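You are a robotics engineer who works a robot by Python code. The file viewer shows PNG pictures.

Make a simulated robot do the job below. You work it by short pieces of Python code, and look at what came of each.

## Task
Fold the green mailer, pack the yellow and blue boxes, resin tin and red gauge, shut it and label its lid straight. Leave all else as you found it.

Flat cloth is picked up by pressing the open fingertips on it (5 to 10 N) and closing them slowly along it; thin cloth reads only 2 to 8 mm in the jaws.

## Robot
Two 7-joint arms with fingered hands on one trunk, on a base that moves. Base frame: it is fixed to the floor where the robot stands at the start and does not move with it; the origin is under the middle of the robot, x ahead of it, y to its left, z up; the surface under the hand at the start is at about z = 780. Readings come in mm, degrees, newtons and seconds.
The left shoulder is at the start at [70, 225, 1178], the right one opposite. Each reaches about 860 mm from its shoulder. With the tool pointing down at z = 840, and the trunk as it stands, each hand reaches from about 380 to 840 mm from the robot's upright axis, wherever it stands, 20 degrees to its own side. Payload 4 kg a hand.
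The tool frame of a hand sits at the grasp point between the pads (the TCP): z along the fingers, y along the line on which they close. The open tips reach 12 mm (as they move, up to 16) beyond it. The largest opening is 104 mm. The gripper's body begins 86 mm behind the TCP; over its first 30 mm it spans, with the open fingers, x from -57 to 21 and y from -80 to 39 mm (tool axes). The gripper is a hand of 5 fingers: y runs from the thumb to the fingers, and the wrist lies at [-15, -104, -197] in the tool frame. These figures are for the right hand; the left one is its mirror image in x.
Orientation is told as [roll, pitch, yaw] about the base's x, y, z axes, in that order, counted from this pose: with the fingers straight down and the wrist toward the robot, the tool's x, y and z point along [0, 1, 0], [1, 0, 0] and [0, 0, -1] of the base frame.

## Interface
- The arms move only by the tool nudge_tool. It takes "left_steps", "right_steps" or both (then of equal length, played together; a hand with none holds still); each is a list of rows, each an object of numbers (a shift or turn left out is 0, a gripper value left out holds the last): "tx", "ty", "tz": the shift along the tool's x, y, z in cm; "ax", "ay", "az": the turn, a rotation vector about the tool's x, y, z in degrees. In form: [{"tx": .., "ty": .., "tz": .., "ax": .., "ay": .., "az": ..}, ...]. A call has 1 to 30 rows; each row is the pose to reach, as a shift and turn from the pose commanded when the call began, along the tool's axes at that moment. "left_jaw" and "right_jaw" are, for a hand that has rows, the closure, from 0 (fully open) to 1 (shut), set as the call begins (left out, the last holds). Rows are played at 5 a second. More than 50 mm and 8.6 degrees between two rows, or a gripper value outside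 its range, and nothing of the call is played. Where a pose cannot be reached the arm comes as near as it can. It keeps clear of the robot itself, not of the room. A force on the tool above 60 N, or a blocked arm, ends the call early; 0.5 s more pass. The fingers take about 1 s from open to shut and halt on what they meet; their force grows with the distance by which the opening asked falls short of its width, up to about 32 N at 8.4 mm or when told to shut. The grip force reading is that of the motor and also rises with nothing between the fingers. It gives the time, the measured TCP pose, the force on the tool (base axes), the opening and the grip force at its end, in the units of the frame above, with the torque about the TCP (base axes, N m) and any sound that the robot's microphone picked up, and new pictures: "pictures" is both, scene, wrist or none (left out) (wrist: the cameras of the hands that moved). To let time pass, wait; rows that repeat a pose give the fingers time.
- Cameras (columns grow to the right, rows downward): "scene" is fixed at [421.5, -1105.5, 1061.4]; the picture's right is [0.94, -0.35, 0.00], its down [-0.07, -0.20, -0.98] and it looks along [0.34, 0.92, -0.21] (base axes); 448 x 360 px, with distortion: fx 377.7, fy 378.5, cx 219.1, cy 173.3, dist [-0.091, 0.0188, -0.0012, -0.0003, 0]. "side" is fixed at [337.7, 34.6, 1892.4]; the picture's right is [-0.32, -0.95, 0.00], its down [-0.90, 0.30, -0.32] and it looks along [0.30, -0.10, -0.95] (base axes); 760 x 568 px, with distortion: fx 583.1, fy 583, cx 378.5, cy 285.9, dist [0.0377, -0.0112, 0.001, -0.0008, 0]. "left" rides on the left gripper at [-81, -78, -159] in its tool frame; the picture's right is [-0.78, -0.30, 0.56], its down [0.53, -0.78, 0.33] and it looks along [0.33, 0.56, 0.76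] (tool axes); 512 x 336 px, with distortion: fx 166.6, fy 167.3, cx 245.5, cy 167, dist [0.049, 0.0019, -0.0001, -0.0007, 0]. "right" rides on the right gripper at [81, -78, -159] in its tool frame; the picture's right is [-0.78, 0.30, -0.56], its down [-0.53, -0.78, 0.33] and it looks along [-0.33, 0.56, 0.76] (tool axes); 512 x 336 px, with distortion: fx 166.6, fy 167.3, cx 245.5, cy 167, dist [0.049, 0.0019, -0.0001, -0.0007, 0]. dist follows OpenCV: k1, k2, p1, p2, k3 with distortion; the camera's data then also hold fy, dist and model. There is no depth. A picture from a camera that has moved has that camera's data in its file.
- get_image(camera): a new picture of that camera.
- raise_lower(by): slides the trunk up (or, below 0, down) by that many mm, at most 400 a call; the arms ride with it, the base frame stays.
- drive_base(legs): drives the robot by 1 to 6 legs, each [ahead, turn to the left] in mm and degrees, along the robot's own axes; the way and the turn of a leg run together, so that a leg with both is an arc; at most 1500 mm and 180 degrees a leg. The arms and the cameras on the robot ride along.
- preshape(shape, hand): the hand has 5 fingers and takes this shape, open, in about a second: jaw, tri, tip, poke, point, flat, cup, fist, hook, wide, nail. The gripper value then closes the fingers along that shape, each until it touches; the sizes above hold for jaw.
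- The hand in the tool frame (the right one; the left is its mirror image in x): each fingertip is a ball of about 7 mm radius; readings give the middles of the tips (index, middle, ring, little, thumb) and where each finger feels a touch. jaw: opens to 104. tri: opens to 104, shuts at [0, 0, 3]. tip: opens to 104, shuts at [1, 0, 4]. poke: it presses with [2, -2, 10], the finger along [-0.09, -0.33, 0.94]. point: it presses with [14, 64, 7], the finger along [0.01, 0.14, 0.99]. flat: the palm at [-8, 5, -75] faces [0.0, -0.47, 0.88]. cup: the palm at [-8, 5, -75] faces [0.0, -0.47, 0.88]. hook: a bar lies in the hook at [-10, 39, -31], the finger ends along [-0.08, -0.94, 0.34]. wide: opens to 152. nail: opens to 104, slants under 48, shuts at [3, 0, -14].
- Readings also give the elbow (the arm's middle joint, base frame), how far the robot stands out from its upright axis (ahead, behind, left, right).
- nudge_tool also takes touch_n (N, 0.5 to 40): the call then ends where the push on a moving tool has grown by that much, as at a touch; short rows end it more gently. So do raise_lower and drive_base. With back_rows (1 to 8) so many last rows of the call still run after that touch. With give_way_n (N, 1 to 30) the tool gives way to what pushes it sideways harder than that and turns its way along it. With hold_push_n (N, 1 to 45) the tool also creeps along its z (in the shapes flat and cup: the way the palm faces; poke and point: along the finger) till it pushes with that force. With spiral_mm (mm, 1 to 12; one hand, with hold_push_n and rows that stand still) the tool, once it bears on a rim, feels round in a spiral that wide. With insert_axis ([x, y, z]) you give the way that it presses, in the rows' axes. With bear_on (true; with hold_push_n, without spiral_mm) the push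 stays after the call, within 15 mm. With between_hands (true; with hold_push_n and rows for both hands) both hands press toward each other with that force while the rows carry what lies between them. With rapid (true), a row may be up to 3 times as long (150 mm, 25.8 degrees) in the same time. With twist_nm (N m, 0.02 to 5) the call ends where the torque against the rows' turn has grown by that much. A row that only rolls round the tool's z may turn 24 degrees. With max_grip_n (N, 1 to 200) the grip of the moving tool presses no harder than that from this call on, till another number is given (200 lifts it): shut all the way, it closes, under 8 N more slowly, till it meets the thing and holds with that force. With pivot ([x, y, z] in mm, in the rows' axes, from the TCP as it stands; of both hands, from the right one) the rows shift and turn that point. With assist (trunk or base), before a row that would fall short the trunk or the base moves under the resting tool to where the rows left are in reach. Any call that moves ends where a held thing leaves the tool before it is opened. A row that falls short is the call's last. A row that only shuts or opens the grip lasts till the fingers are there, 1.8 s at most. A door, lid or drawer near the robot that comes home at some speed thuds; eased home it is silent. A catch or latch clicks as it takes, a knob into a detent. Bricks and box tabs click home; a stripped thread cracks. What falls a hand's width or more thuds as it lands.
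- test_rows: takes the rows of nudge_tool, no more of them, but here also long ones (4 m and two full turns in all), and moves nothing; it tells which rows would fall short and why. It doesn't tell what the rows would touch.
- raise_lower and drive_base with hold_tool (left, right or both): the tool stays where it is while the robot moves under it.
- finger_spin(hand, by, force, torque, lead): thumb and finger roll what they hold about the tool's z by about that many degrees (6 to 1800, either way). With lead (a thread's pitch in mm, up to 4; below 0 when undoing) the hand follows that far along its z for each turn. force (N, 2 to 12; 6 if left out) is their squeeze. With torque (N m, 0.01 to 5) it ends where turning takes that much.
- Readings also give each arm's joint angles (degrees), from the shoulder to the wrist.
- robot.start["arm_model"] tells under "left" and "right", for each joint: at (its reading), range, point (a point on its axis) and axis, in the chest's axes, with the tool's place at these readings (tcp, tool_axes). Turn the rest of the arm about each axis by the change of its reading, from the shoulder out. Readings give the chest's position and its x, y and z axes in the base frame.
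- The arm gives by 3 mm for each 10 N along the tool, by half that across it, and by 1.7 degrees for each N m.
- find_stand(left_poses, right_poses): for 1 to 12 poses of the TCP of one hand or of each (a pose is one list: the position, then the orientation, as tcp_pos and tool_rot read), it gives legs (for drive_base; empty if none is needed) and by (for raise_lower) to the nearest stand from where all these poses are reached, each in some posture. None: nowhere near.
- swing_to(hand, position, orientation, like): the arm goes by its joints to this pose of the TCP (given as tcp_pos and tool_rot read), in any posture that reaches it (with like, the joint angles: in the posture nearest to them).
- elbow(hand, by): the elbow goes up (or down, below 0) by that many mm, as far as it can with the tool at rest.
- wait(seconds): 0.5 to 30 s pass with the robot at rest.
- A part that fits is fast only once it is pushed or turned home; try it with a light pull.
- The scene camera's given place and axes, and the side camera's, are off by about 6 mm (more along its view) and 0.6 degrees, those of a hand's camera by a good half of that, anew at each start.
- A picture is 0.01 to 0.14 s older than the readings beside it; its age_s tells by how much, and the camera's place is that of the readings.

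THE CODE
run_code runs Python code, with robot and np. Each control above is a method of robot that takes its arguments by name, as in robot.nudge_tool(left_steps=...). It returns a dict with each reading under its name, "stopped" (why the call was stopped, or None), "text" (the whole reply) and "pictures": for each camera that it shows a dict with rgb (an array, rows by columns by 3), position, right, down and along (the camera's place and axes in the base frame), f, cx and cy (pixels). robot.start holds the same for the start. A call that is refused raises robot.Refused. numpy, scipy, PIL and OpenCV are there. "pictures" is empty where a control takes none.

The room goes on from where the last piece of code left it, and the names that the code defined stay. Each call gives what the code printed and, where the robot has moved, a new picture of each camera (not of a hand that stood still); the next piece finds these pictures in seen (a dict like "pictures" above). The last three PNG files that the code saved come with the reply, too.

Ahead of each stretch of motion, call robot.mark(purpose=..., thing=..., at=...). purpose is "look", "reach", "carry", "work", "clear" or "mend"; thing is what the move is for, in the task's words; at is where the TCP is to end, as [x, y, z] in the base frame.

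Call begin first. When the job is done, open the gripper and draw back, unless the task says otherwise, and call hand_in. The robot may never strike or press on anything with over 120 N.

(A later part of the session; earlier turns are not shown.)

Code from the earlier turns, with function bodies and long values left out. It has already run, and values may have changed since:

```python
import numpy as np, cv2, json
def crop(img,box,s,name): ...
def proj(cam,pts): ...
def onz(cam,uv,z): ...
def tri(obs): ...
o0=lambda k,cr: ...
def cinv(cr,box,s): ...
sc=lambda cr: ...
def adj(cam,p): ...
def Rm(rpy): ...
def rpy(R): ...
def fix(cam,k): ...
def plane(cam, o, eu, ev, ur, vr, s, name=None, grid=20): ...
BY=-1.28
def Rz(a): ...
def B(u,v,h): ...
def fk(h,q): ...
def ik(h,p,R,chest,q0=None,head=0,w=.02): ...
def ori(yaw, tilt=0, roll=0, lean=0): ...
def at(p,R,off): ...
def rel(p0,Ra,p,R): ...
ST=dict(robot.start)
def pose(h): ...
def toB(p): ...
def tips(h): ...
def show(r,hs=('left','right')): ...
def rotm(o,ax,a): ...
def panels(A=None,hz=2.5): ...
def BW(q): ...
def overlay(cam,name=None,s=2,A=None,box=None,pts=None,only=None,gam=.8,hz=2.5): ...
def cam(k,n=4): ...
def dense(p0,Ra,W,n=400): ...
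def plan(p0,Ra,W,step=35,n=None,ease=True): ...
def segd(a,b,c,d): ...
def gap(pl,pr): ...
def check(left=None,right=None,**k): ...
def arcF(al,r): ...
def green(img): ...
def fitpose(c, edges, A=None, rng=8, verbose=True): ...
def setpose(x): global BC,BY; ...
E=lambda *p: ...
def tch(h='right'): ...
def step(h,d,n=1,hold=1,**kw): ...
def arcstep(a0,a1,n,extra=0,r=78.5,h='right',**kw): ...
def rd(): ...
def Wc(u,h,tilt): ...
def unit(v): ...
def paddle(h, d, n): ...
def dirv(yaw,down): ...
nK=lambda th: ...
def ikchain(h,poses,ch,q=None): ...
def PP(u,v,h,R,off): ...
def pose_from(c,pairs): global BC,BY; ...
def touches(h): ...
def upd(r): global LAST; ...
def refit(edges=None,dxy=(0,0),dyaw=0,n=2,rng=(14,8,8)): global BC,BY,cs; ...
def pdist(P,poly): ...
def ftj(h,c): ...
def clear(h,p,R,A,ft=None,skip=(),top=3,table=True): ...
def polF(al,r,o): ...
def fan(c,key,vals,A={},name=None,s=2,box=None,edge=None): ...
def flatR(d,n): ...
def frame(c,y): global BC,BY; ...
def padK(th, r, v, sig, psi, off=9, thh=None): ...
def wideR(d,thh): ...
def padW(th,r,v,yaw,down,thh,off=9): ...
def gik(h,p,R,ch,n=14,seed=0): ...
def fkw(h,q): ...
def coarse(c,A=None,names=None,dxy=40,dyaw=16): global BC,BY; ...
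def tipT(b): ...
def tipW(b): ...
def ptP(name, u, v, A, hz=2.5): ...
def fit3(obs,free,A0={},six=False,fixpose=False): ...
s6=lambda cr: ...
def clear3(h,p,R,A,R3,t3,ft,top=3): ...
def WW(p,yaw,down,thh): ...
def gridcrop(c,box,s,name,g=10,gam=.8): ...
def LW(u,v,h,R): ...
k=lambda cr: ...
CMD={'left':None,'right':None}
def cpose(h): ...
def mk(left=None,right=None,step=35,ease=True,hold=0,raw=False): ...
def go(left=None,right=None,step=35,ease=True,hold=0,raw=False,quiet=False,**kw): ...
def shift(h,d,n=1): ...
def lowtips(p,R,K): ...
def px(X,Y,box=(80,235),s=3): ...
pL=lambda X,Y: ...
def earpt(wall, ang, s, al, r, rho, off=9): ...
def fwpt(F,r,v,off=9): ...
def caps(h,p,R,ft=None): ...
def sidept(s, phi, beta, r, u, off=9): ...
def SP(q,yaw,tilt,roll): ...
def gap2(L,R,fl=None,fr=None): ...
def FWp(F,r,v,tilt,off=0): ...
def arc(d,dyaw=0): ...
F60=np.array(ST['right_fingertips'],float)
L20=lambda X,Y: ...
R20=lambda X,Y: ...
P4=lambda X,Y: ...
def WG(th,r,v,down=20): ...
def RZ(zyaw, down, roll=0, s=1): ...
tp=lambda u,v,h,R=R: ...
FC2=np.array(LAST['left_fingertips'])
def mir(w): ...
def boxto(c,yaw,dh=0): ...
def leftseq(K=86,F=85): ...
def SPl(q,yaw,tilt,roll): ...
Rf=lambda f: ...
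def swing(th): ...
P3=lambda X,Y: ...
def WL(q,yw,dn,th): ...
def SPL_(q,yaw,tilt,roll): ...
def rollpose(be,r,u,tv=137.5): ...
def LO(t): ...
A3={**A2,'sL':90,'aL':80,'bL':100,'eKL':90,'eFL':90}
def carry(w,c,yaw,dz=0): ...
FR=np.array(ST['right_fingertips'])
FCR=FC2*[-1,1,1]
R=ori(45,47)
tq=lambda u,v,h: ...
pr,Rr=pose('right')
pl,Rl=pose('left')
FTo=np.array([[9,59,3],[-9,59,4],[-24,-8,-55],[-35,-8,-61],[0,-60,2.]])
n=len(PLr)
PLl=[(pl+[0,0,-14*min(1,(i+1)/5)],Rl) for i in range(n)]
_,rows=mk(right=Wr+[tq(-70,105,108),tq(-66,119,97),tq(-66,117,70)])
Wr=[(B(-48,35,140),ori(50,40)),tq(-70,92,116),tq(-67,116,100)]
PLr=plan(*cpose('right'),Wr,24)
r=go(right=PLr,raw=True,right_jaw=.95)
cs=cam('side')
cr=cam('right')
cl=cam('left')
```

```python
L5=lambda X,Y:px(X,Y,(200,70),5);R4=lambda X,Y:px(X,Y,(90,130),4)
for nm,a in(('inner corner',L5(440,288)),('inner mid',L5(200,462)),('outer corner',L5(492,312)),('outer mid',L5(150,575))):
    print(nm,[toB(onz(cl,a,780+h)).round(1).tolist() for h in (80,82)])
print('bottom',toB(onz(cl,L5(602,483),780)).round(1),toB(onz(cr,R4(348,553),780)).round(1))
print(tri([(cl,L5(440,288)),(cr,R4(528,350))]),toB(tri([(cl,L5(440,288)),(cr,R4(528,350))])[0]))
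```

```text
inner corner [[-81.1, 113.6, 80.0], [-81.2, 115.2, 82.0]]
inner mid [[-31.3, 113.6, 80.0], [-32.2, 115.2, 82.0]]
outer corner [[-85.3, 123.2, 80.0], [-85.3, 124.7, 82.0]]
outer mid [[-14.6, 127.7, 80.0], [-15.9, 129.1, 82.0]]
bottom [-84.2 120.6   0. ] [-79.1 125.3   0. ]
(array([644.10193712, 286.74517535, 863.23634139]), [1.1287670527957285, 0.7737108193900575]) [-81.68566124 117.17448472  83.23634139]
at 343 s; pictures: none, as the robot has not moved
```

```python
FCR=np.array(ST['right_fingertips'],float)
robot.mark(purpose='work',thing='press the left inner wall of the green mailer home',at=tq(-67,115,88)[0].round().tolist())
W=[tq(-67,115.7,96),tq(-67,115.5,92)]+[tq(-67,115.2,h) for h in (88,85,82,79,76,73,70,67)]
r=go(right=W,raw=True)
print(touches('right'),ST['left_force'])
```

```text
right off aim [ 0.5 -1.7 13.1] CMD kept
t 345.1 stopped: None
  > left_touch: [[-12.7, 6.5, 2.2], [11.6, 5.4, 3.4], [26.9, 6.0, -1.0], [42.0, 5.6, -12.3], [-4.4, -3.4, 1.1]]
  > right_touch: [-, -, -, -, [4.5, -8.2, 4.4]]
  > right joints allow a turn about the tool's z of: [20.0, -130.0]
  > heard: click, click
  > stops so far: 1, the hardest at 62 N
  right tcpB [-62.4 116.5  88.6] rot [0.6, -48.3, 45.1] F [-6.6, -5.0, 23.4] w 4.2 g 0.0 q [4, 9, -45, 90, 45, -1, -35] elb [304, -93, 961]
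     indexB [-62.2 129.9  93.3] thumbB [-63.6 116.6  87.7]
[(4, [-67.2, 118.2, 79.6])] [8.2, 4.3, 17.6]
at 345 s; pictures: scene, right, side
```

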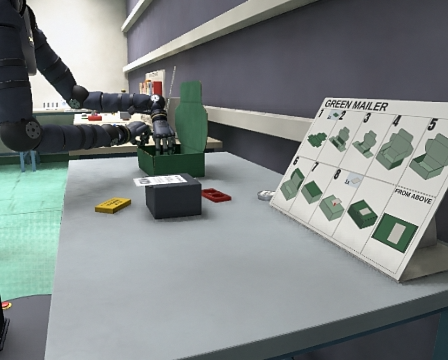

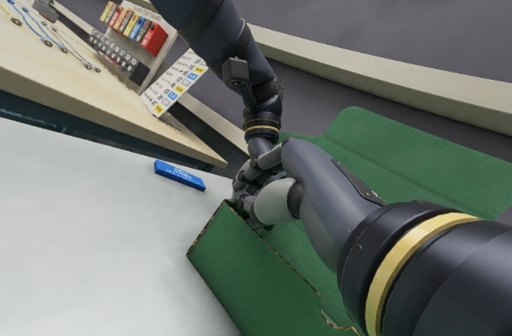

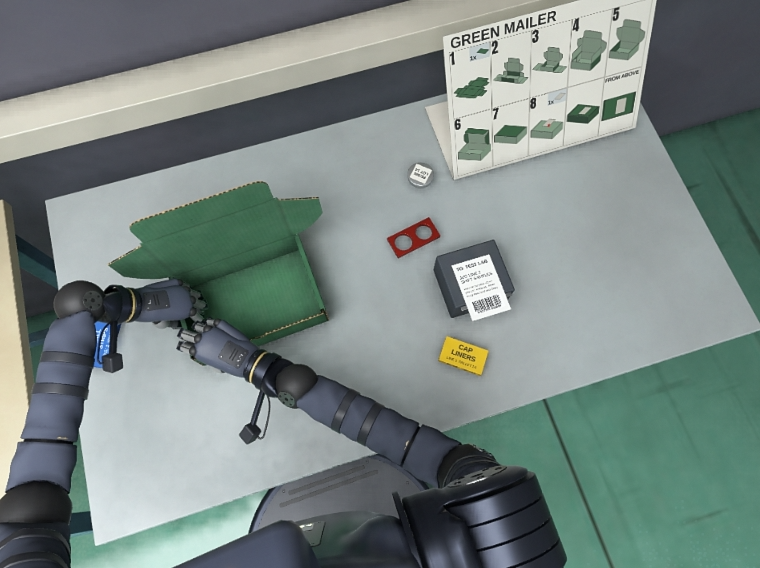

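```python
cs=cam('side',8);cc=cam('scene',8);cr=cam('right',6)
crop(cs['rgb'],(380,150,530,390),5,'a.png')
crop(cc['rgb'],(80,150,300,230),6,'b.png')
crop(cr['rgb'],(140,145,220,205),10,'c.png')
```

```text
at 345 s; pictures: a.png, b.png, c.png
```

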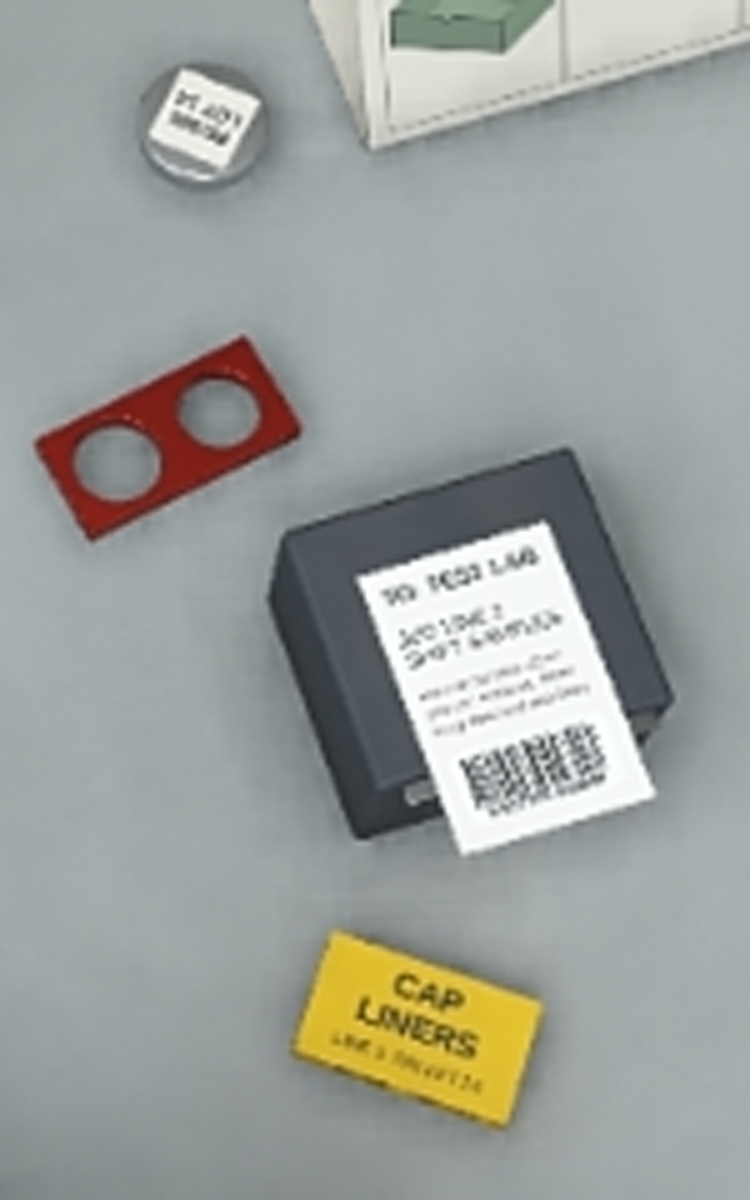

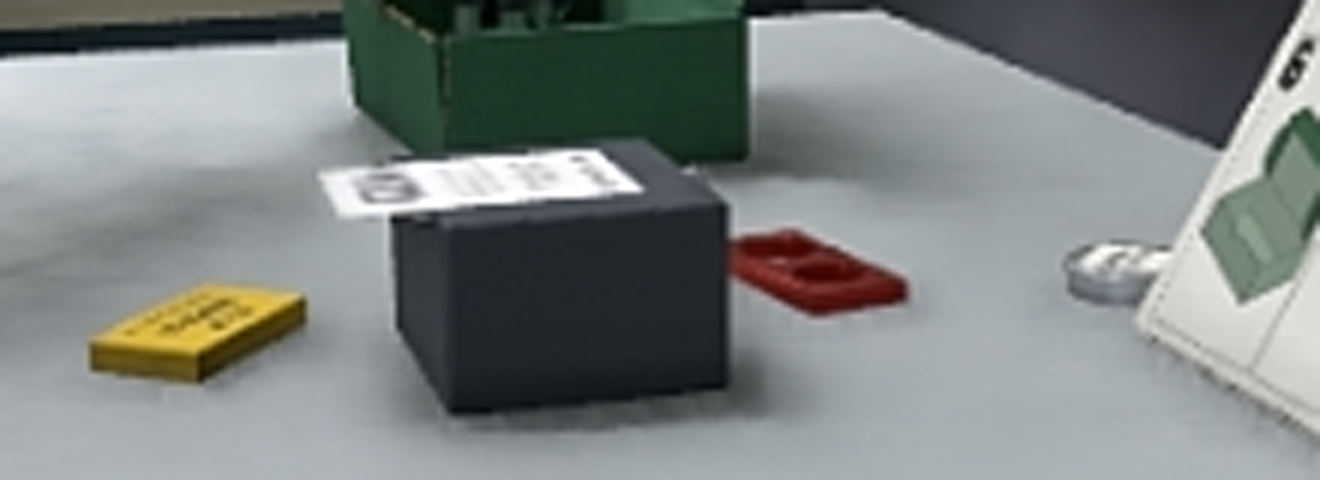

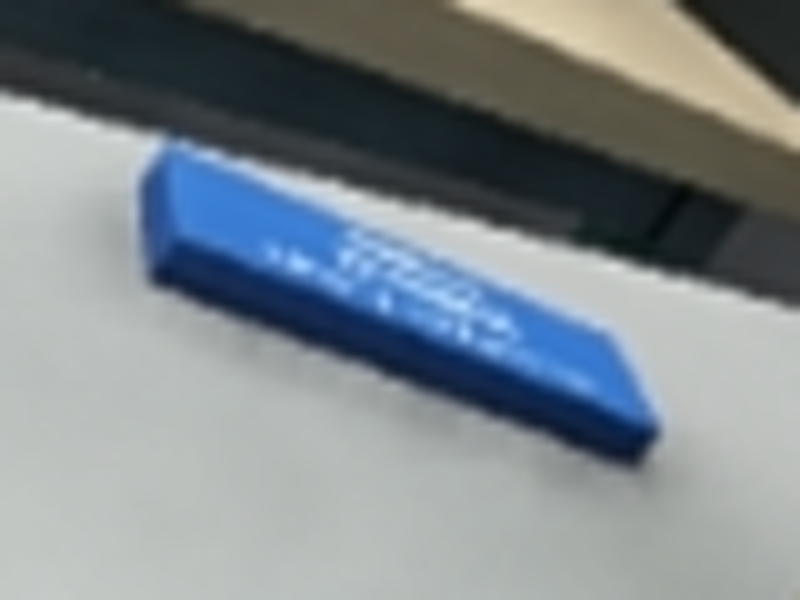

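```python
S5=lambda X,Y:px(X,Y,(380,150),5);C6=lambda X,Y:px(X,Y,(80,150),6);R10=lambda X,Y:px(X,Y,(140,145),10)
def rect(P):
    P=np.array(P);c=P.mean(0);a=((P[1]-P[0])+(P[2]-P[3]))/2;b=((P[3]-P[0])+(P[2]-P[1]))/2
    return c.round(1),round(np.linalg.norm(a),1),round(np.linalg.norm(b),1),round(np.degrees(np.arctan2(a[1],a[0])),1),round(np.degrees(np.arctan2(b[1],b[0])),1)
print('yellow',rect([onz(cs,S5(*q),792) for q in((333,930),(543,1001),(506,1124),(293,1050))]))
print('gauge',rect([onz(cs,S5(*q),788) for q in((37,440),(246,336),(301,428),(93,536))]))
print('tin label',rect([onz(cs,S5(*q),794) for q in((181,66),(260,102),(230,175),(150,136))]))
print('tin rim',[onz(cs,S5(*q),794).round(1) for q in((140,125),(270,122),(205,62),(203,184))])
# heights from scene cam
for nm,top,bot in(('yellow',(198,352),(198,381)),('yellow2',(91,343),(91,370)),('gauge',(812,294),(812,314)),('gauge2',(905,281),(905,300))):
    pb=onz(cc,C6(*bot),780);o,d=cc['position'],None
    zs=np.arange(780,810,.25);e=[np.linalg.norm(proj(cc,np.array([pb[0],pb[1],z]))[0]-C6(*top)) for z in zs];print(nm,pb.round(1),zs[np.argmin(e)]-780)
print('tin',tri([(cs,S5(205,121)),(cc,C6(1125,256))]))
print('blue near edge bottom',onz(cr,R10(152,282),780).round(1),onz(cr,R10(640,467),780).round(1),'top',[onz(cr,R10(*q),794).round(1) for q in((175,243),(658,428),(612,330),(168,142))])
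```

```text
yellow (array([ 504.3, -185.9,  792. ]), np.float64(84.4), np.float64(50.1), np.float64(-128.0), np.float64(141.7))
gauge (array([ 767.8, -178.9,  788. ]), np.float64(98.7), np.float64(47.5), np.float64(-80.0), np.float64(-170.8))
tin label (array([ 897.3, -240.6,  794. ]), np.float64(37.9), np.float64(36.8), np.float64(-136.9), np.float64(139.6))
tin rim [array([ 903.8, -213.5,  794. ]), array([ 887.4, -266.3,  794. ]), array([ 923.4, -249.9,  794. ]), array([ 868.9, -229.4,  794. ])]
yellow [ 496.8 -235.5  780. ] 11.75
yellow2 [ 458.1 -207.1  780. ] 11.0
gauge [ 753.6 -232.4  780. ] 8.75
gauge2 [ 799.2 -226.7  780. ] 8.5
tin (array([ 898.40908785, -241.02292985,  793.39579509]), [0.6042249955082828, 0.49185910414332107])
blue near edge bottom [699.1 467.1 780. ] [798.3 420.2 780. ] top [array([689.8, 457.1, 794. ]), array([787.3, 415.2, 794. ]), array([809.6, 456.8, 794. ]), array([711.5, 499.4, 794. ])]
at 345 s; pictures: none, as the robot has not moved
```

```python
def oriW(yaw,tilt=0,roll=0,lean=0): return Rz(-BY)@ori(yaw,tilt,roll,lean)
def fttri(h,w):
    y=w/2+7.3;f=np.array([[9,y,4],[-9,y,4.5],[-25,-7.6,-53],[-36,-8.5,-59],[0,-y-1,2.2]])
    return f*[1 if h=='right' else -1,1,1]
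# card's left edge
Sx=lambda X,Y:np.array([X,Y],float)
print('card foot',onz(cs,S5(370,150),780).round(1),onz(cs,Sx(426,106),780).round(1),'top-left',tri([(cs,Sx(444,37)),(cc,Sx(327,97))]))
```

```text
card foot [ 868. -306.  780.] [1060.4 -313.   780. ] top-left (array([1018.84019527, -312.69091666, 1043.49550169]), [2.423585197286029, 1.6479847061611859])
at 345 s; pictures: none, as the robot has not moved
```

```python
OBST=[('dispenser',(581,-312,780),(697,-192,856)),('label',(546,-292,852),(666,-211,857)),('bench',(380,580,0),(1100,1500,820))]
OBST+=[('card%d'%i,(866+150*i/6.-6,-730,780+265*i/6.),(1062-40*(i+1)/7.,-306,780+265*(i+1)/6.)) for i in range(6)]
frame((727.2,168.6),1.3)
AB=dict(K=88,L=2,F=85,eKR=90,eFR=90,eKL=90,eFL=90,sR=90,aR=90,bR=90,sL=90,aL=90,bL=90,wR=4)
def clr(h,w,ft,top=3,skip=('base',),A=None):
    o=clear(h,*w,A or AB,ft,top=400,skip=skip,table=False);return o[:top]
def reach(h,w,dz=0):
    c=np.array(LAST['chest position'],float)+[0,0,dz];q,e,pts=ik(h,*w,c,np.array([20,15,-25,70,60,-60,-40.]));return q.round().astype(int).tolist(),round(e,1)
print('gauge');
for off in(0,8):
    w=(np.array([767.8,-178.9,792])+Rz(9.5)@[0,off,0],oriW(9.5));print(off,clr('right',w,fttri('right',66)),reach('right',w))
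print('tin')
for yaw,lean in((0,0),(10,0),(20,0),(0,-8),(10,-8),(20,-10)):
    w=(np.array([896,-240,792.]),oriW(yaw,0,0,lean));print(yaw,lean,(w[1]@[0,0,-100]).round(),clr('right',w,fttri('right',80),2),reach('right',w),reach('right',w,-80))
print('yellow')
for yaw,lean,op,off in((52,0,102,0),(52,-10,102,0),(52,-10,102,6),(52,-15,102,6),(-38,0,66,0),(-38,0,66,12)):
    w=(np.array([504.3,-185.9,792])+Rz(yaw)@[0,off,0],oriW(yaw,0,0,lean));print(yaw,lean,off,clr('right',w,fttri('right',op),3),reach('right',w),reach('right',w,-80))
print('place')
for nm,h,u,v,yaw,lean,op in(('gauge','right',17,-49,0,0,58),('blue','left',17,54,0,0,58),('yellow','right',-41,-44,90,-10,94),('yellow','right',-41,-44,90,0,94),('tin','right',-41,48,90,0,66),('tin','right',-41,48,75,0,66)):
    w=(B(u,v,15),ori(yaw,0,0,lean));print(nm,clr(h,w,fttri(h,op),4),reach(h,w),reach(h,w,-80))
```

```text
gauge
0 [(21.7, 'thumb', 'dispenser'), (21.7, 'thumb0', 'dispenser'), (41.9, 'cuff', 'dispenser')] ([15, 26, -6, 76, 34, -54, -13], 0.0)
8 [(23.1, 'thumb', 'dispenser'), (24.1, 'thumb0', 'dispenser'), (41.8, 'cuff', 'dispenser')] ([15, 25, -6, 77, 33, -54, -12], 0.0)
tin
0 0 [  0.   0. 100.] [(7.0, 'palm1', 'card2'), (7.7, 'palm1', 'card1')] ([57, 20, -25, 8, 56, -32, -32], 0.6) ([46, 28, -19, 44, 38, -51, -10], 0.0)
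10 0 [  0.   0. 100.] [(10.5, 'palm1', 'card2'), (12.4, 'palm1', 'card1')] ([57, 21, -20, 7, 61, -35, -50], 7.9) ([49, 28, -20, 38, 49, -51, -27], 0.0)
20 0 [  0.   0. 100.] [(11.1, 'palm1', 'card2'), (17.2, 'palm1', 'card1')] ([57, 21, -16, 7, 64, -39, -64], 16.8) ([55, 27, -20, 28, 58, -53, -46], 0.0)
0 -8 [-0. 14. 99.] [(18.8, 'palm1', 'card2'), (20.6, 'f3a', 'card2')] ([50, 22, -27, 25, 35, -34, -12], 0.0) ([45, 26, -19, 48, 27, -52, -5], 0.0)
10 -8 [-2. 14. 99.] [(23.5, 'palm1', 'card2'), (25.0, 'palm1', 'card1')] ([53, 21, -26, 18, 50, -33, -36], 0.1) ([46, 28, -21, 46, 38, -51, -20], 0.0)
20 -10 [-6. 16. 98.] [(28.3, 'palm1', 'card2'), (31.4, 'f3b', 'card1')] ([57, 20, -22, 8, 61, -34, -61], 1.1) ([47, 29, -22, 43, 47, -50, -35], 0.0)
yellow
52 0 0 [(6.4, 'f3b', 'label'), (8.1, 'f3a', 'label'), (8.8, 'palm1', 'label')] ([-29, 34, 16, 106, 71, -65, -66], 0.0) ([-28, 32, 26, 118, 70, -79, -58], 0.0)
52 -10 0 [(12.3, 'f3b', 'label'), (14.0, 'f3a', 'label'), (20.3, 'palm1', 'label')] ([-34, 31, 17, 111, 65, -56, -69], 0.0) ([-33, 28, 27, 123, 64, -71, -63], 0.0)
52 -10 6 [(17.9, 'f3b', 'label'), (18.3, 'f3a', 'label'), (23.9, 'palm1', 'label')] ([-35, 31, 17, 112, 65, -55, -69], 0.0) ([-34, 27, 28, 124, 64, -71, -63], 0.0)
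52 -15 6 [(21.8, 'f3a', 'label'), (21.9, 'f3b', 'label'), (30.5, 'palm1', 'label')] ([-37, 30, 16, 114, 62, -50, -70], 0.0) ([-37, 26, 27, 126, 61, -67, -65], 0.0)
-38 0 0 [(-2.3, 'f0a', 'label'), (0.3, 'f1a', 'label'), (13.4, 'f0b', 'label')] ([-20, -22, 33, 122, -6, -56, -1], 0.0) ([-19, -19, 30, 136, -7, -72, 1], 0.0)
-38 0 12 [(-6.0, 'f1a', 'label'), (6.2, 'f0a', 'label'), (7.2, 'f0a', 'dispenser')] ([-20, -22, 30, 122, -8, -56, 2], 0.0) ([-19, -20, 28, 136, -10, -72, 2], 0.0)
place
gauge [(-6.1, 'f1a', 'K'), (-4.1, 'f1b', 'K'), (-1.6, 'f0a', 'K'), (0.4, 'f0b', 'K')] ([13, -6, -21, 83, -15, -63, 23], 0.0) ([17, -5, -23, 94, -12, -77, 22], 0.0)
blue [(-6.1, 'f1a', 'K'), (-4.1, 'f1b', 'K'), (-1.6, 'f0a', 'K'), (0.4, 'f0b', 'K')] ([13, -7, -21, 83, -17, -63, 26], 0.0) ([16, -5, -23, 95, -14, -78, 25], 0.0)
yellow [(10.4, 'thumb', 'bR'), (11.3, 'f0a', 'F'), (11.8, 'thumb0', 'F'), (12.3, 'palm2', 'F')] ([24, 18, -39, 81, 57, -65, -68], 0.0) ([28, 20, -38, 93, 58, -74, -58], 0.0)
yellow [(10.4, 'thumb', 'bR'), (13.9, 'thumb', 'eFR'), (16.4, 'thumb', 'sR'), (22.4, 'f0b', 'F')] ([29, 14, -38, 73, 61, -73, -67], 0.0) ([32, 17, -37, 85, 63, -81, -57], 0.0)
tin [(-1.5, 'f1a', 'bL'), (0.5, 'f1b', 'bL'), (2.0, 'f1a', 'eFL'), (3.0, 'f0a', 'bL')] ([32, 4, -42, 66, 55, -69, -62], 0.0) ([35, 7, -42, 79, 56, -78, -51], 0.0)
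tin [(2.2, 'f0a', 'bL'), (2.8, 'f1a', 'bL'), (4.2, 'f0b', 'bL'), (4.8, 'f1b', 'bL')] ([27, 5, -41, 74, 46, -64, -45], 0.0) ([30, 7, -40, 86, 46, -74, -36], 0.0)
at 345 s; pictures: none, as the robot has not moved
```

```python
def ftwide(h,w):
    f=F60.copy();d=(w-60)/2;f[:4,1]+=d;f[4,1]-=d
    return f*[1 if h=='right' else -1,1,1]
pl,Rl=pose('left');pr,Rr=pose('right')
GG=np.array([767.8,-178.9,792])+Rz(9.5)@[0,7,0]
WR=[(pr+[-3,-4,28],Rr),(np.array([668,190,925.]),oriW(35,30)),(np.array([690,-40,925.]),oriW(15,10)),(np.array([745,-150,900.]),oriW(10,1)),(GG+[0,0,48],oriW(9.5))]
WL_=[(pl+[0,0,50],Rl),(B(0,126,108),ori(-91,0)),(np.array([742,405,890.]),oriW(-106)),(np.array([750,457,850.]),oriW(-113.5))]
PLr=plan(*cpose('right'),WR,38)
PLl=[(pl+[0,0,1],Rl)]*2+plan(pl+[0,0,1],Rl,WL_,26)
n=max(len(PLl),len(PLr));PLl+=[PLl[-1]]*(n-len(PLl));PLr+=[PLr[-1]]*(n-len(PLr));print(n)
for i,(a,b) in enumerate(zip(PLl,PLr)):
    fl=ftwide('left',66 if i else 30);fr=fttri('right',min(68,6+21*i))
    print(a[0].round(),clr('left',a,fl,1),b[0].round(),clr('right',b,fr,1),gap2(a,b,fl,fr)[0])
_,rows=mk(left=PLl,right=PLr,raw=True);print(robot.test_rows(**rows)['text'].split('\n')[0])
print(reach('left',(np.array([750,457,792.]),oriW(-113.5))))
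```

```text
17
[725. 294. 816.] [(6.6, 'f1b', 'bL')] [662. 287. 874.] [(-3.7, 'thumb', 'aL')] 14.2
[725. 294. 816.] [(19.6, 'thumb0', 'aL')] [661. 278. 902.] [(20.0, 'thumb', 'F')] 14.5
[725. 294. 828.] [(24.6, 'f1b', 'bL')] [663. 249. 916.] [(25.7, 'thumb', 'F')] 11.7
[725. 294. 854.] [(24.6, 'f1b', 'bL')] [666. 214. 923.] [(29.4, 'thumb', 'F')] 13.9
[725. 294. 880.] [(24.3, 'palm1', 'L')] [669. 179. 925.] [(34.3, 'thumb', 'F')] 24.5
[726. 308. 889.] [(23.4, 'palm1', 'L')] [672. 143. 925.] [(36.4, 'thumb', 'F')] 64.0
[730. 333. 890.] [(17.9, 'f0b', 'aL')] [674. 106. 925.] [(38.4, 'thumb', 'F')] 122.2
[734. 358. 890.] [(14.9, 'palm1', 'wL')] [677.  70. 925.] [(40.5, 'thumb', 'F')] 183.5
[739. 384. 890.] [(13.8, 'palm1', 'wL')] [680.  34. 925.] [(46.0, 'thumb', 'sR')] 245.5
[743. 409. 890.] [(18.7, 'palm1', 'wL')] [684.  -2. 925.] [(63.6, 'f1a', 'wR')] 304.2
[746. 431. 878.] [(26.6, 'f3a', 'wL')] [690. -37. 925.] [(57.1, 'f1a', 'wR')] 361.2
[749. 449. 860.] [(38.5, 'f3a', 'wL')] [700. -72. 923.] [(60.9, 'f0a', 'wR')] 413.6
[750. 457. 850.] [(47.1, 'f3a', 'wL')] [ 715. -104.  918.] [(71.2, 'f0a', 'wR')] 453.7
[750. 457. 850.] [(47.1, 'f3a', 'wL')] [ 733. -134.  909.] [(60.5, 'thumb', 'dispenser')] 474.2
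[750. 457. 850.] [(47.1, 'f3a', 'wL')] [ 751. -158.  890.] [(34.0, 'thumb', 'dispenser')] 481.4
[750. 457. 850.] [(47.1, 'f3a', 'wL')] [ 762. -169.  857.] [(19.4, 'thumb', 'dispenser')] 479.8
[750. 457. 850.] [(47.1, 'f3a', 'wL')] [ 767. -172.  840.] [(21.8, 'thumb', 'dispenser')] 477.3
every row is in reach
([55, 17, -27, 14, 64, -91, -130], 0.2)
at 345 s; pictures: scene, side
```

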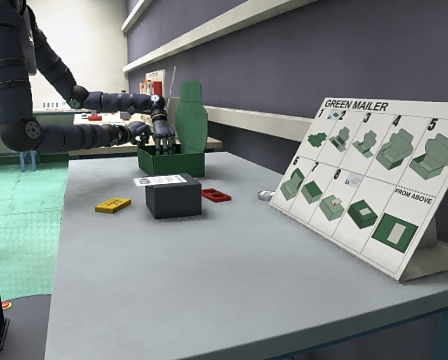

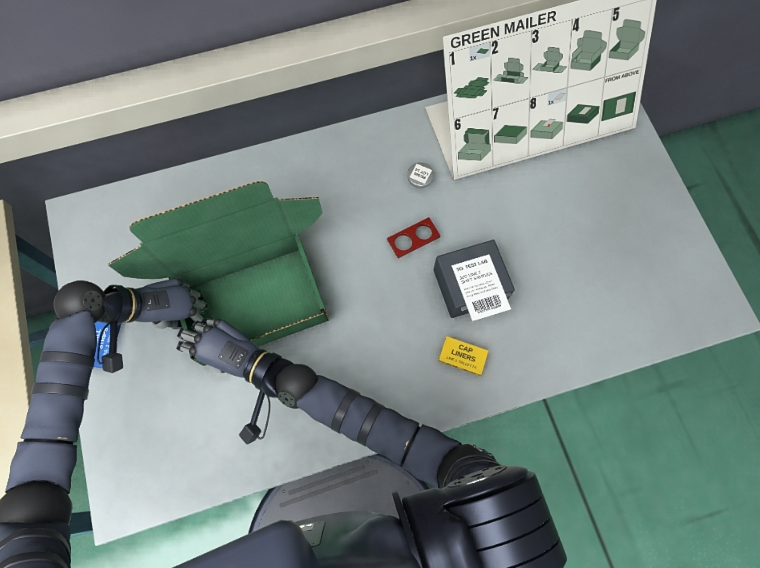

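```python
WR=[(pr+[-3,-4,28],Rr),(np.array([668,190,925.]),oriW(35,30)),(np.array([692,-40,925.]),oriW(15,10)),(np.array([745,-145,912.]),oriW(10,1)),(GG+[0,0,112],oriW(9.5))]
WL_=[(pl+[0,0,50],Rl),(B(-2,126,110),ori(-91,0)),(np.array([738,405,900.]),oriW(-104)),(np.array([750,457,904.]),oriW(-113.5))]
PLr=plan(*cpose('right'),WR,40)
PLl=[(pl+[0,0,1],Rl)]*2+plan(pl+[0,0,1],Rl,WL_,23)
n=max(len(PLl),len(PLr));PLl+=[PLl[-1]]*(n-len(PLl));PLr+=[PLr[-1]]*(n-len(PLr));print(n)
print(min(gap2(a,b,ftwide('left',66),FCR)[0] for a,b in zip(PLl[1:],PLr[1:])))
robot.mark(purpose='reach',thing='blue box and red gauge',at=GG.round().tolist())
r=go(left=PLl,right=PLr,raw=True,left_jaw=0.56)
CMD['left']=CMD['right']=None
if r['stopped'] is None and 'out of reach' not in r['text']:
    r=upd(robot.raise_lower(by=-60));print(ST['left_tcp_pos'],ST['right_tcp_pos'],LAST['chest position'])
cs=cam('side');cr=cam('right');cl=cam('left')
overlay(cs,'a.png',3,AB,box=(60,160,440,400),only=['base','sL','sR','F','K','L','wL','wR'])
overlay(cl,'b.png',3,AB,box=(130,120,400,336),only=[],pts=tips('left'))
overlay(cr,'c.png',3,AB,box=(110,120,380,336),only=[],pts=tips('right'));
```

```text
15
18.9
left off aim [ 0.1 -0.7 -0.3] 
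right off aim [ 2.8 -0.5 -0.6] 
t 349.3 stopped: None
  > left joints allow a turn about the tool's z of: [70.0, -310.0]
  > right joints allow a turn about the tool's z of: [180.0, -120.0]
  > stops so far: 1, the hardest at 62 N
  left tcpB [ 29.4 287.1 123.7] rot [0.1, -0.1, -113.6] F [-0.8, -0.3, 1.0] w 66.8 g 0.1 q [49, 30, -33, 52, 79, -103, -106] elb [490, 552, 1114]
     indexB [  6.7 252.8 119.6] thumbB [ 46.9 323.8 120.3]
  right tcpB [  34.5 -342.   123.4] rot [0.2, -0.1, 9.8] F [-1.4, 0.5, 0.3] w 3.2 g 0.1 q [17, 33, -6, 93, 37, -70, -3] elb [364, -228, 1029]
     indexB [  42.2 -331.7  119.5] thumbB [  23.7 -343.5  120.6]
[750.3, 457.5, 845.8] [768.4, -172.6, 843.7] [192.4, 171.4, 1227.3]
at 351 s; pictures: scene, right, left, side, a.png, b.png, c.png
```

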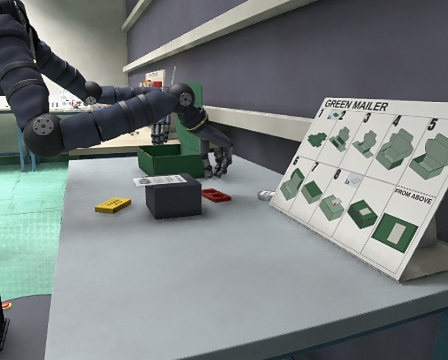

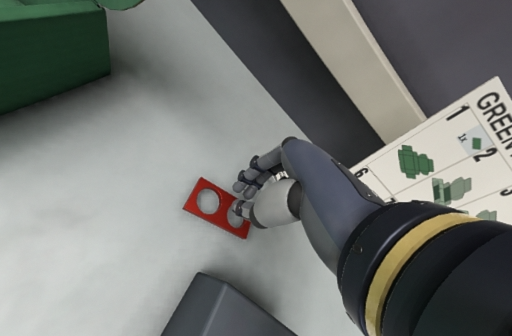

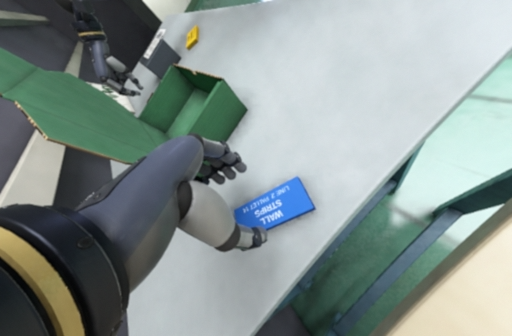

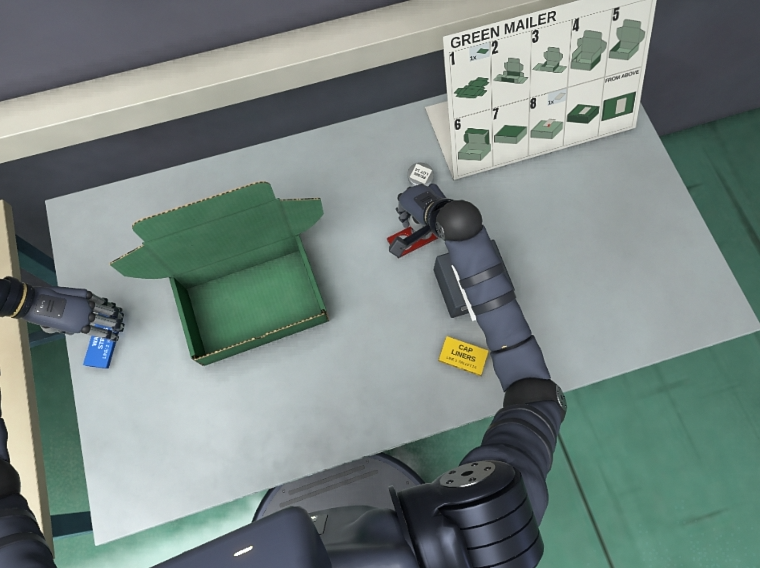

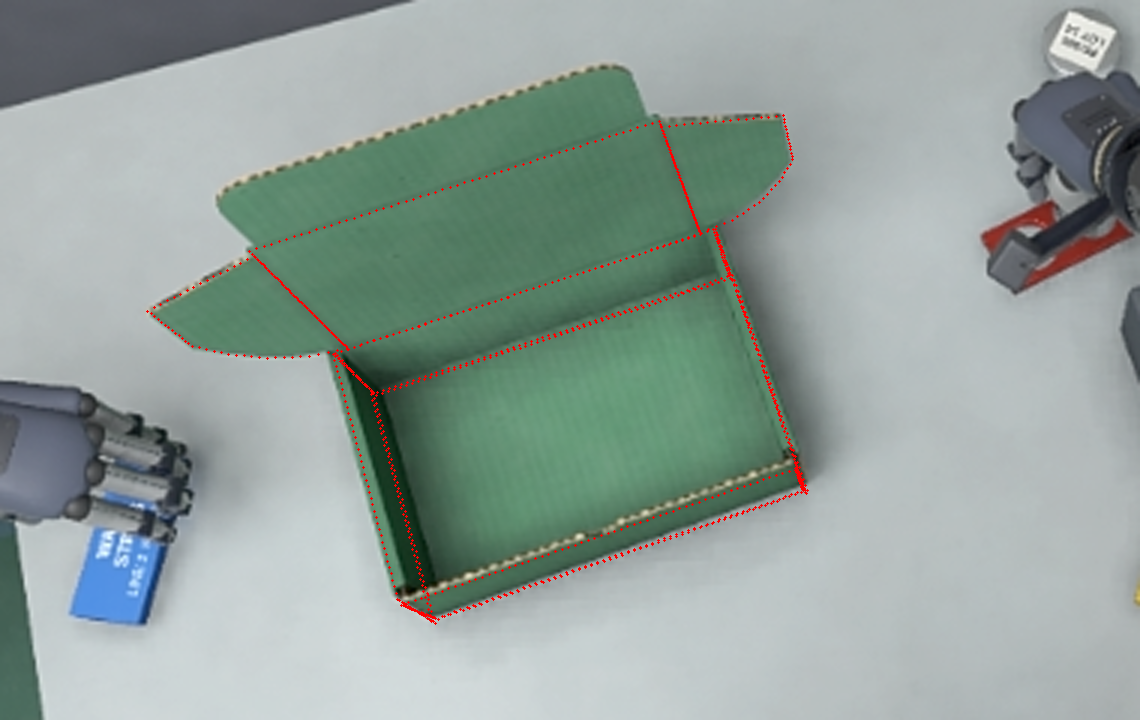

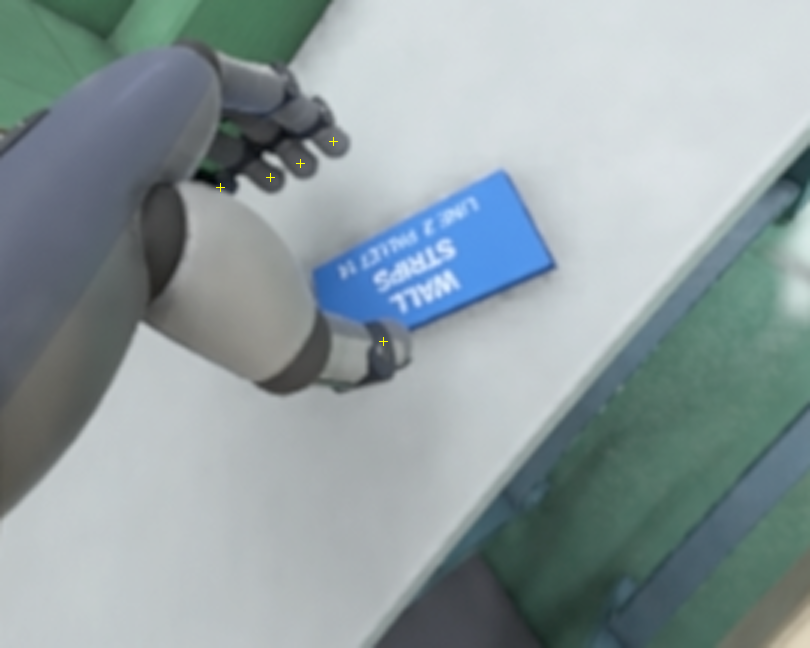

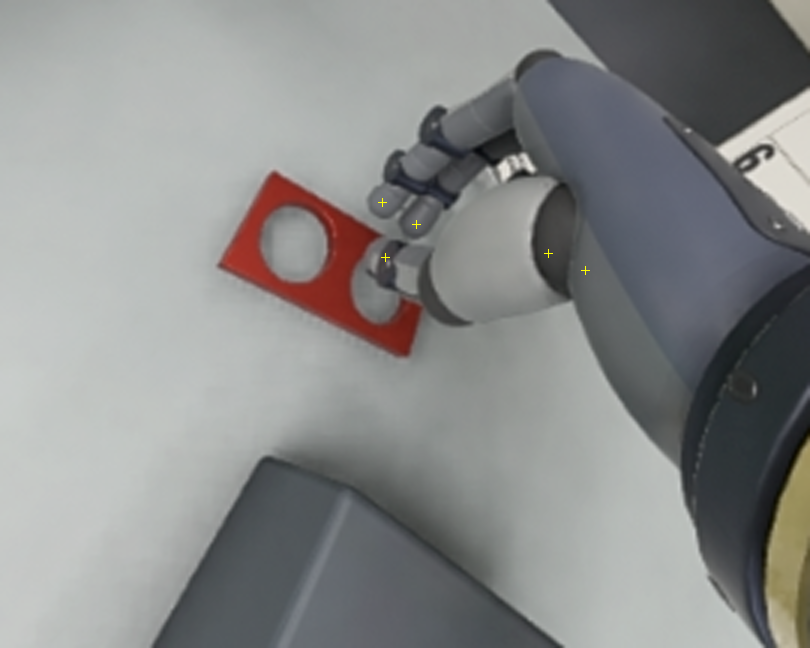

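```python
L3=lambda X,Y:px(X,Y,(130,120),3);R3=lambda X,Y:px(X,Y,(110,120),3);S3=lambda X,Y:px(X,Y,(60,160),3)
for z in(793.5,):
    b=[onz(cl,L3(*q),z) for q in((313,269),(500,170),(553,265))];print(np.round(b,1))
    print(rect([b[0],b[1],b[2],b[0]+b[2]-b[1]]))
    print([onz(cs,S3(*q),z).round(1) for q in((71,616),(143,623))])
g=[onz(cr,R3(*q),788.6) for q in((275,172),(219,264),(406,354))];print(np.round(g,1),rect([g[0],g[1],g[2],g[0]+g[2]-g[1]]))
print(toB(onz(cs,S3(437,622),780)).round(1),toB(onz(cs,S3(804,488),780)).round(1),toB(onz(cs,S3(396,598),860)).round(1),toB(onz(cs,S3(797,457),858)).round(1))
```

```text
[[790.7 420.7 793.5]
 [696.  467.5 793.5]
 [714.1 507.7 793.5]]
(array([752.4, 464.2, 793.5]), np.float64(105.7), np.float64(44.1), np.float64(153.7), np.float64(65.7))
[array([716.1, 503.1, 793.5]), array([697.2, 461.4, 793.5])]
[[ 781.3 -125.7  788.6]
 [ 733.7 -131.8  788.6]
 [ 751.8 -228.8  788.6]] (array([ 766.6, -177.3,  788.6]), np.float64(48.0), np.float64(98.7), np.float64(-172.6), np.float64(-79.4))
[-82.3 123.4   0. ] [ -78.3 -124.9    0. ] [-82.1 124.9  80. ] [ -80. -127.   78.]
at 351 s; pictures: none, as the robot has not moved
```

```python
GG=np.array([767,-177.8,792.3])+Rz(9.5)@[0,7,0];RG=oriW(9.5)
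GB=np.array([752.5,462,792.8]);RB=oriW(-115)
hs=(46,38,27,16,7,2,0)
robot.mark(purpose='reach',thing='blue box and red gauge',at=GG.round().tolist())
r=go(left=[(GB+[0,0,h],RB) for h in hs],right=[(GG+[0,0,h],RG) for h in hs],raw=True,right_jaw=0.35)
print(tips('right').round(1),tips('left').round(1))
cr=cam('right');cl=cam('left')
overlay(cl,'b.png',4,AB,box=(180,120,380,300),only=[],pts=tips('left'))
overlay(cr,'c.png',4,AB,box=(150,120,350,300),only=[],pts=tips('right'));
```

```text
left off aim [-1.4 -1.4 -1.3] 
right off aim [ 1.2  0.3 -0.1] 
t 352.4 stopped: None
  > left_touch: [-, [6.6, 40.0, 12.2], -, -, [-4.2, -47.3, 11.0]]
  > left joints allow a turn about the tool's z of: [30.0, -290.0]
  > right joints allow a turn about the tool's z of: [160.0, -100.0]
  > stops so far: 1, the hardest at 62 N
  left tcpB [ 30.5 291.4  11.5] rot [0.1, 0.0, -115.0] F [0.2, 0.2, 1.7] w 66.9 g 0.1 q [50, 26, -35, 40, 76, -98, -116] elb [506, 532, 1047]
     indexB [  6.9 257.6   7.3] thumbB [ 48.9 327.6   8.2]
  right tcpB [  32.1 -340.    12.2] rot [0.1, -0.1, 9.5] F [0.0, 0.3, -0.4] w 67.5 g 0.1 q [15, 30, -7, 87, 34, -63, -6] elb [358, -216, 955]
     indexB [  71.7 -325.1    8.8] thumbB [ -10.  -347.2    9.3]
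[[ 806.2 -154.8  788.8]
 [ 808.6 -172.4  788.4]
 [ 764.3 -196.4  847.9]
 [ 764.8 -207.5  853.3]
 [ 725.1 -178.7  789.3]] [[728.3 426.3 787.3]
 [744.6 419.9 788.9]
 [758.  411.7 791. ]
 [773.  403.3 803.9]
 [768.6 497.2 788.2]]
at 352 s; pictures: scene, right, left, side, b.png, c.png
```

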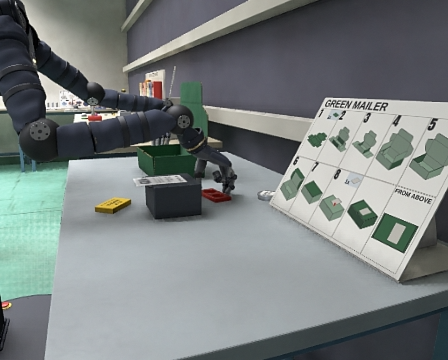

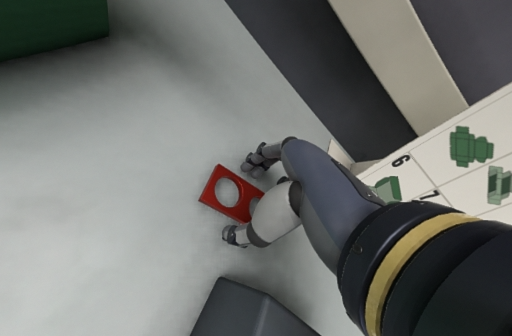

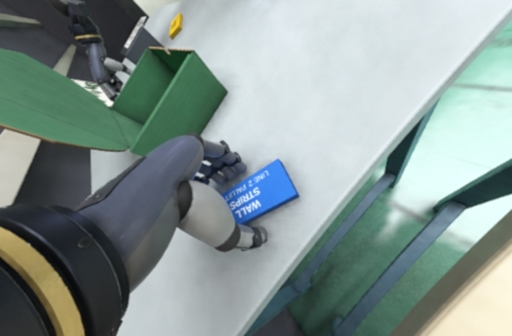

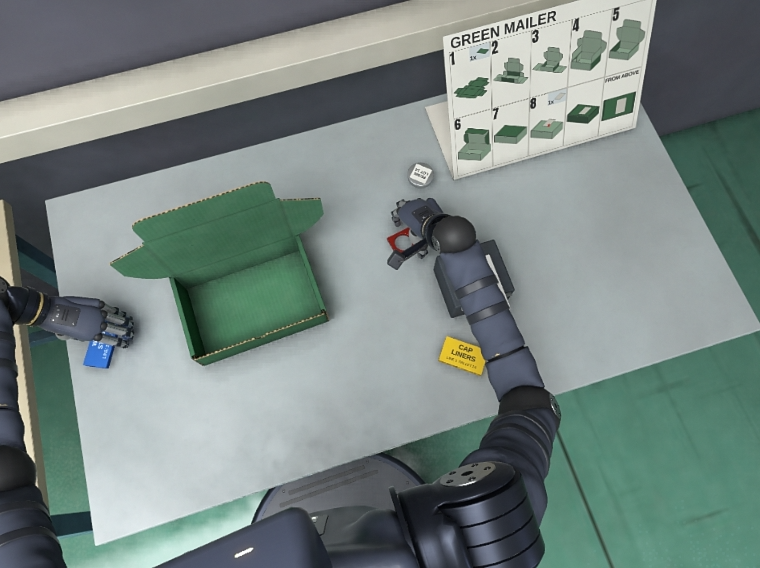

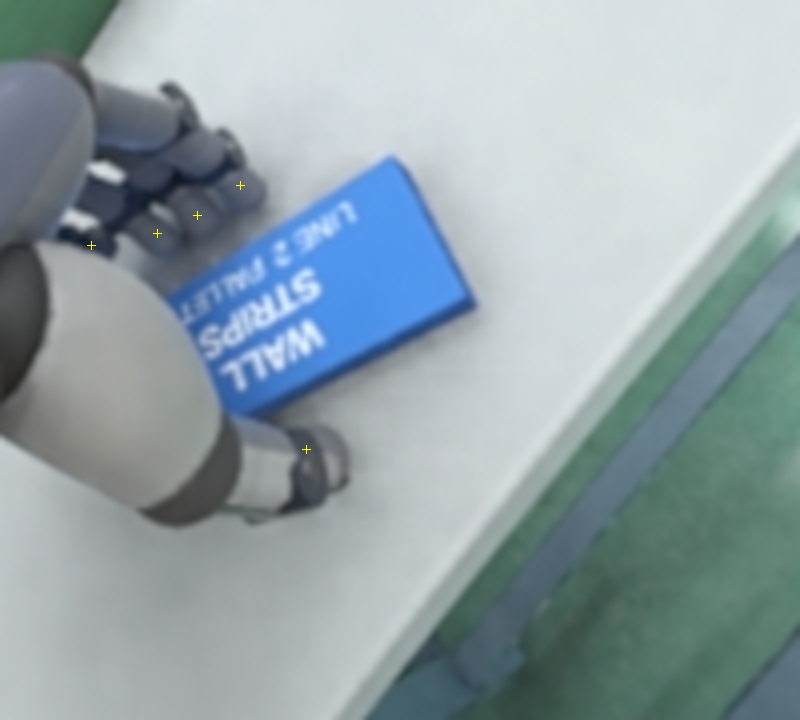

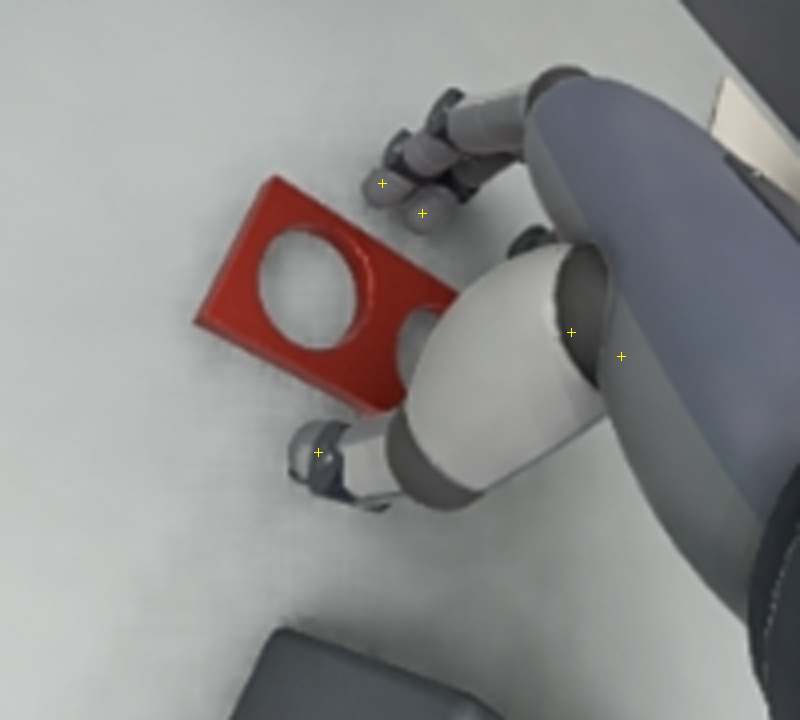

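```python
r=go(left=[(GB+[0,0,.8],RB)]*5,right=[(GG+[0,0,-1.5],RG)]*5,raw=True,left_jaw=1,right_jaw=1,max_grip_n=14)
print(touches('left'),touches('right'));print(ST['right_fingertips'],ST['left_fingertips'])
cr=cam('right');cl=cam('left')
overlay(cl,'b.png',4,AB,box=(180,120,380,300),only=[],pts=tips('left'))
overlay(cr,'c.png',4,AB,box=(150,120,350,300),only=[],pts=tips('right'));
```

```text
left off aim [ 0.9  1.3 -1.9] 
right off aim [0.9 0.8 1.1] CMD kept
t 353.9 stopped: None
  > left_touch: [[-6.1, 20.1, 4.3], [10.6, 20.0, 3.7], [26.7, 20.2, 1.6], -, [-1.4, -24.3, 2.6]]
  > right_touch: [[10.0, 22.8, 6.6], [-9.1, 22.8, 5.0], -, -, [1.3, -29.4, 6.2]]
  > left joints allow a turn about the tool's z of: [30.0, -290.0]
  > right joints allow a turn about the tool's z of: [160.0, -100.0]
  > stops so far: 1, the hardest at 62 N
  left tcpB [ 32.9 294.   11.7] rot [0.1, 0.0, -115.0] F [-0.3, 0.7, 0.0] w 38.1 g 13.7 q [51, 26, -35, 39, 76, -98, -116] elb [505, 532, 1047]
     indexB [ 16.1 273.6   7.2] thumbB [ 44.6 321.6   8.3]
  right tcpB [  31.8 -339.5   11.9] rot [0.1, -0.2, 9.4] F [-1.5, 0.2, 3.8] w 44.2 g 13.9 q [15, 30, -6, 88, 34, -62, -6] elb [353, -218, 954]
     indexB [  58.  -326.8    8.5] thumbB [  -0.4 -344.     8.7]
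[(0, [18.5, 278.7, 7.4]), (1, [33.5, 271.4, 8.0]), (2, [47.9, 264.1, 10.1]), (4, [42.4, 316.4, 9.1])] [(0, [53.0, -326.4, 5.4]), (1, [55.7, -345.3, 7.0]), (4, [2.5, -342.4, 5.6])]
[[8.9, 27.7, 3.5], [-7.3, 28.9, 3.4], [-24.9, -6.8, -55.8], [-35.8, -7.8, -62.2], [0.1, -32.5, 3.1]] [[-6.0, 25.7, 4.5], [10.6, 25.6, 3.4], [28.3, 26.3, -0.6], [41.9, 24.1, -12.4], [-1.7, -29.9, 3.4]]
at 354 s; pictures: scene, right, left, side, b.png, c.png
```

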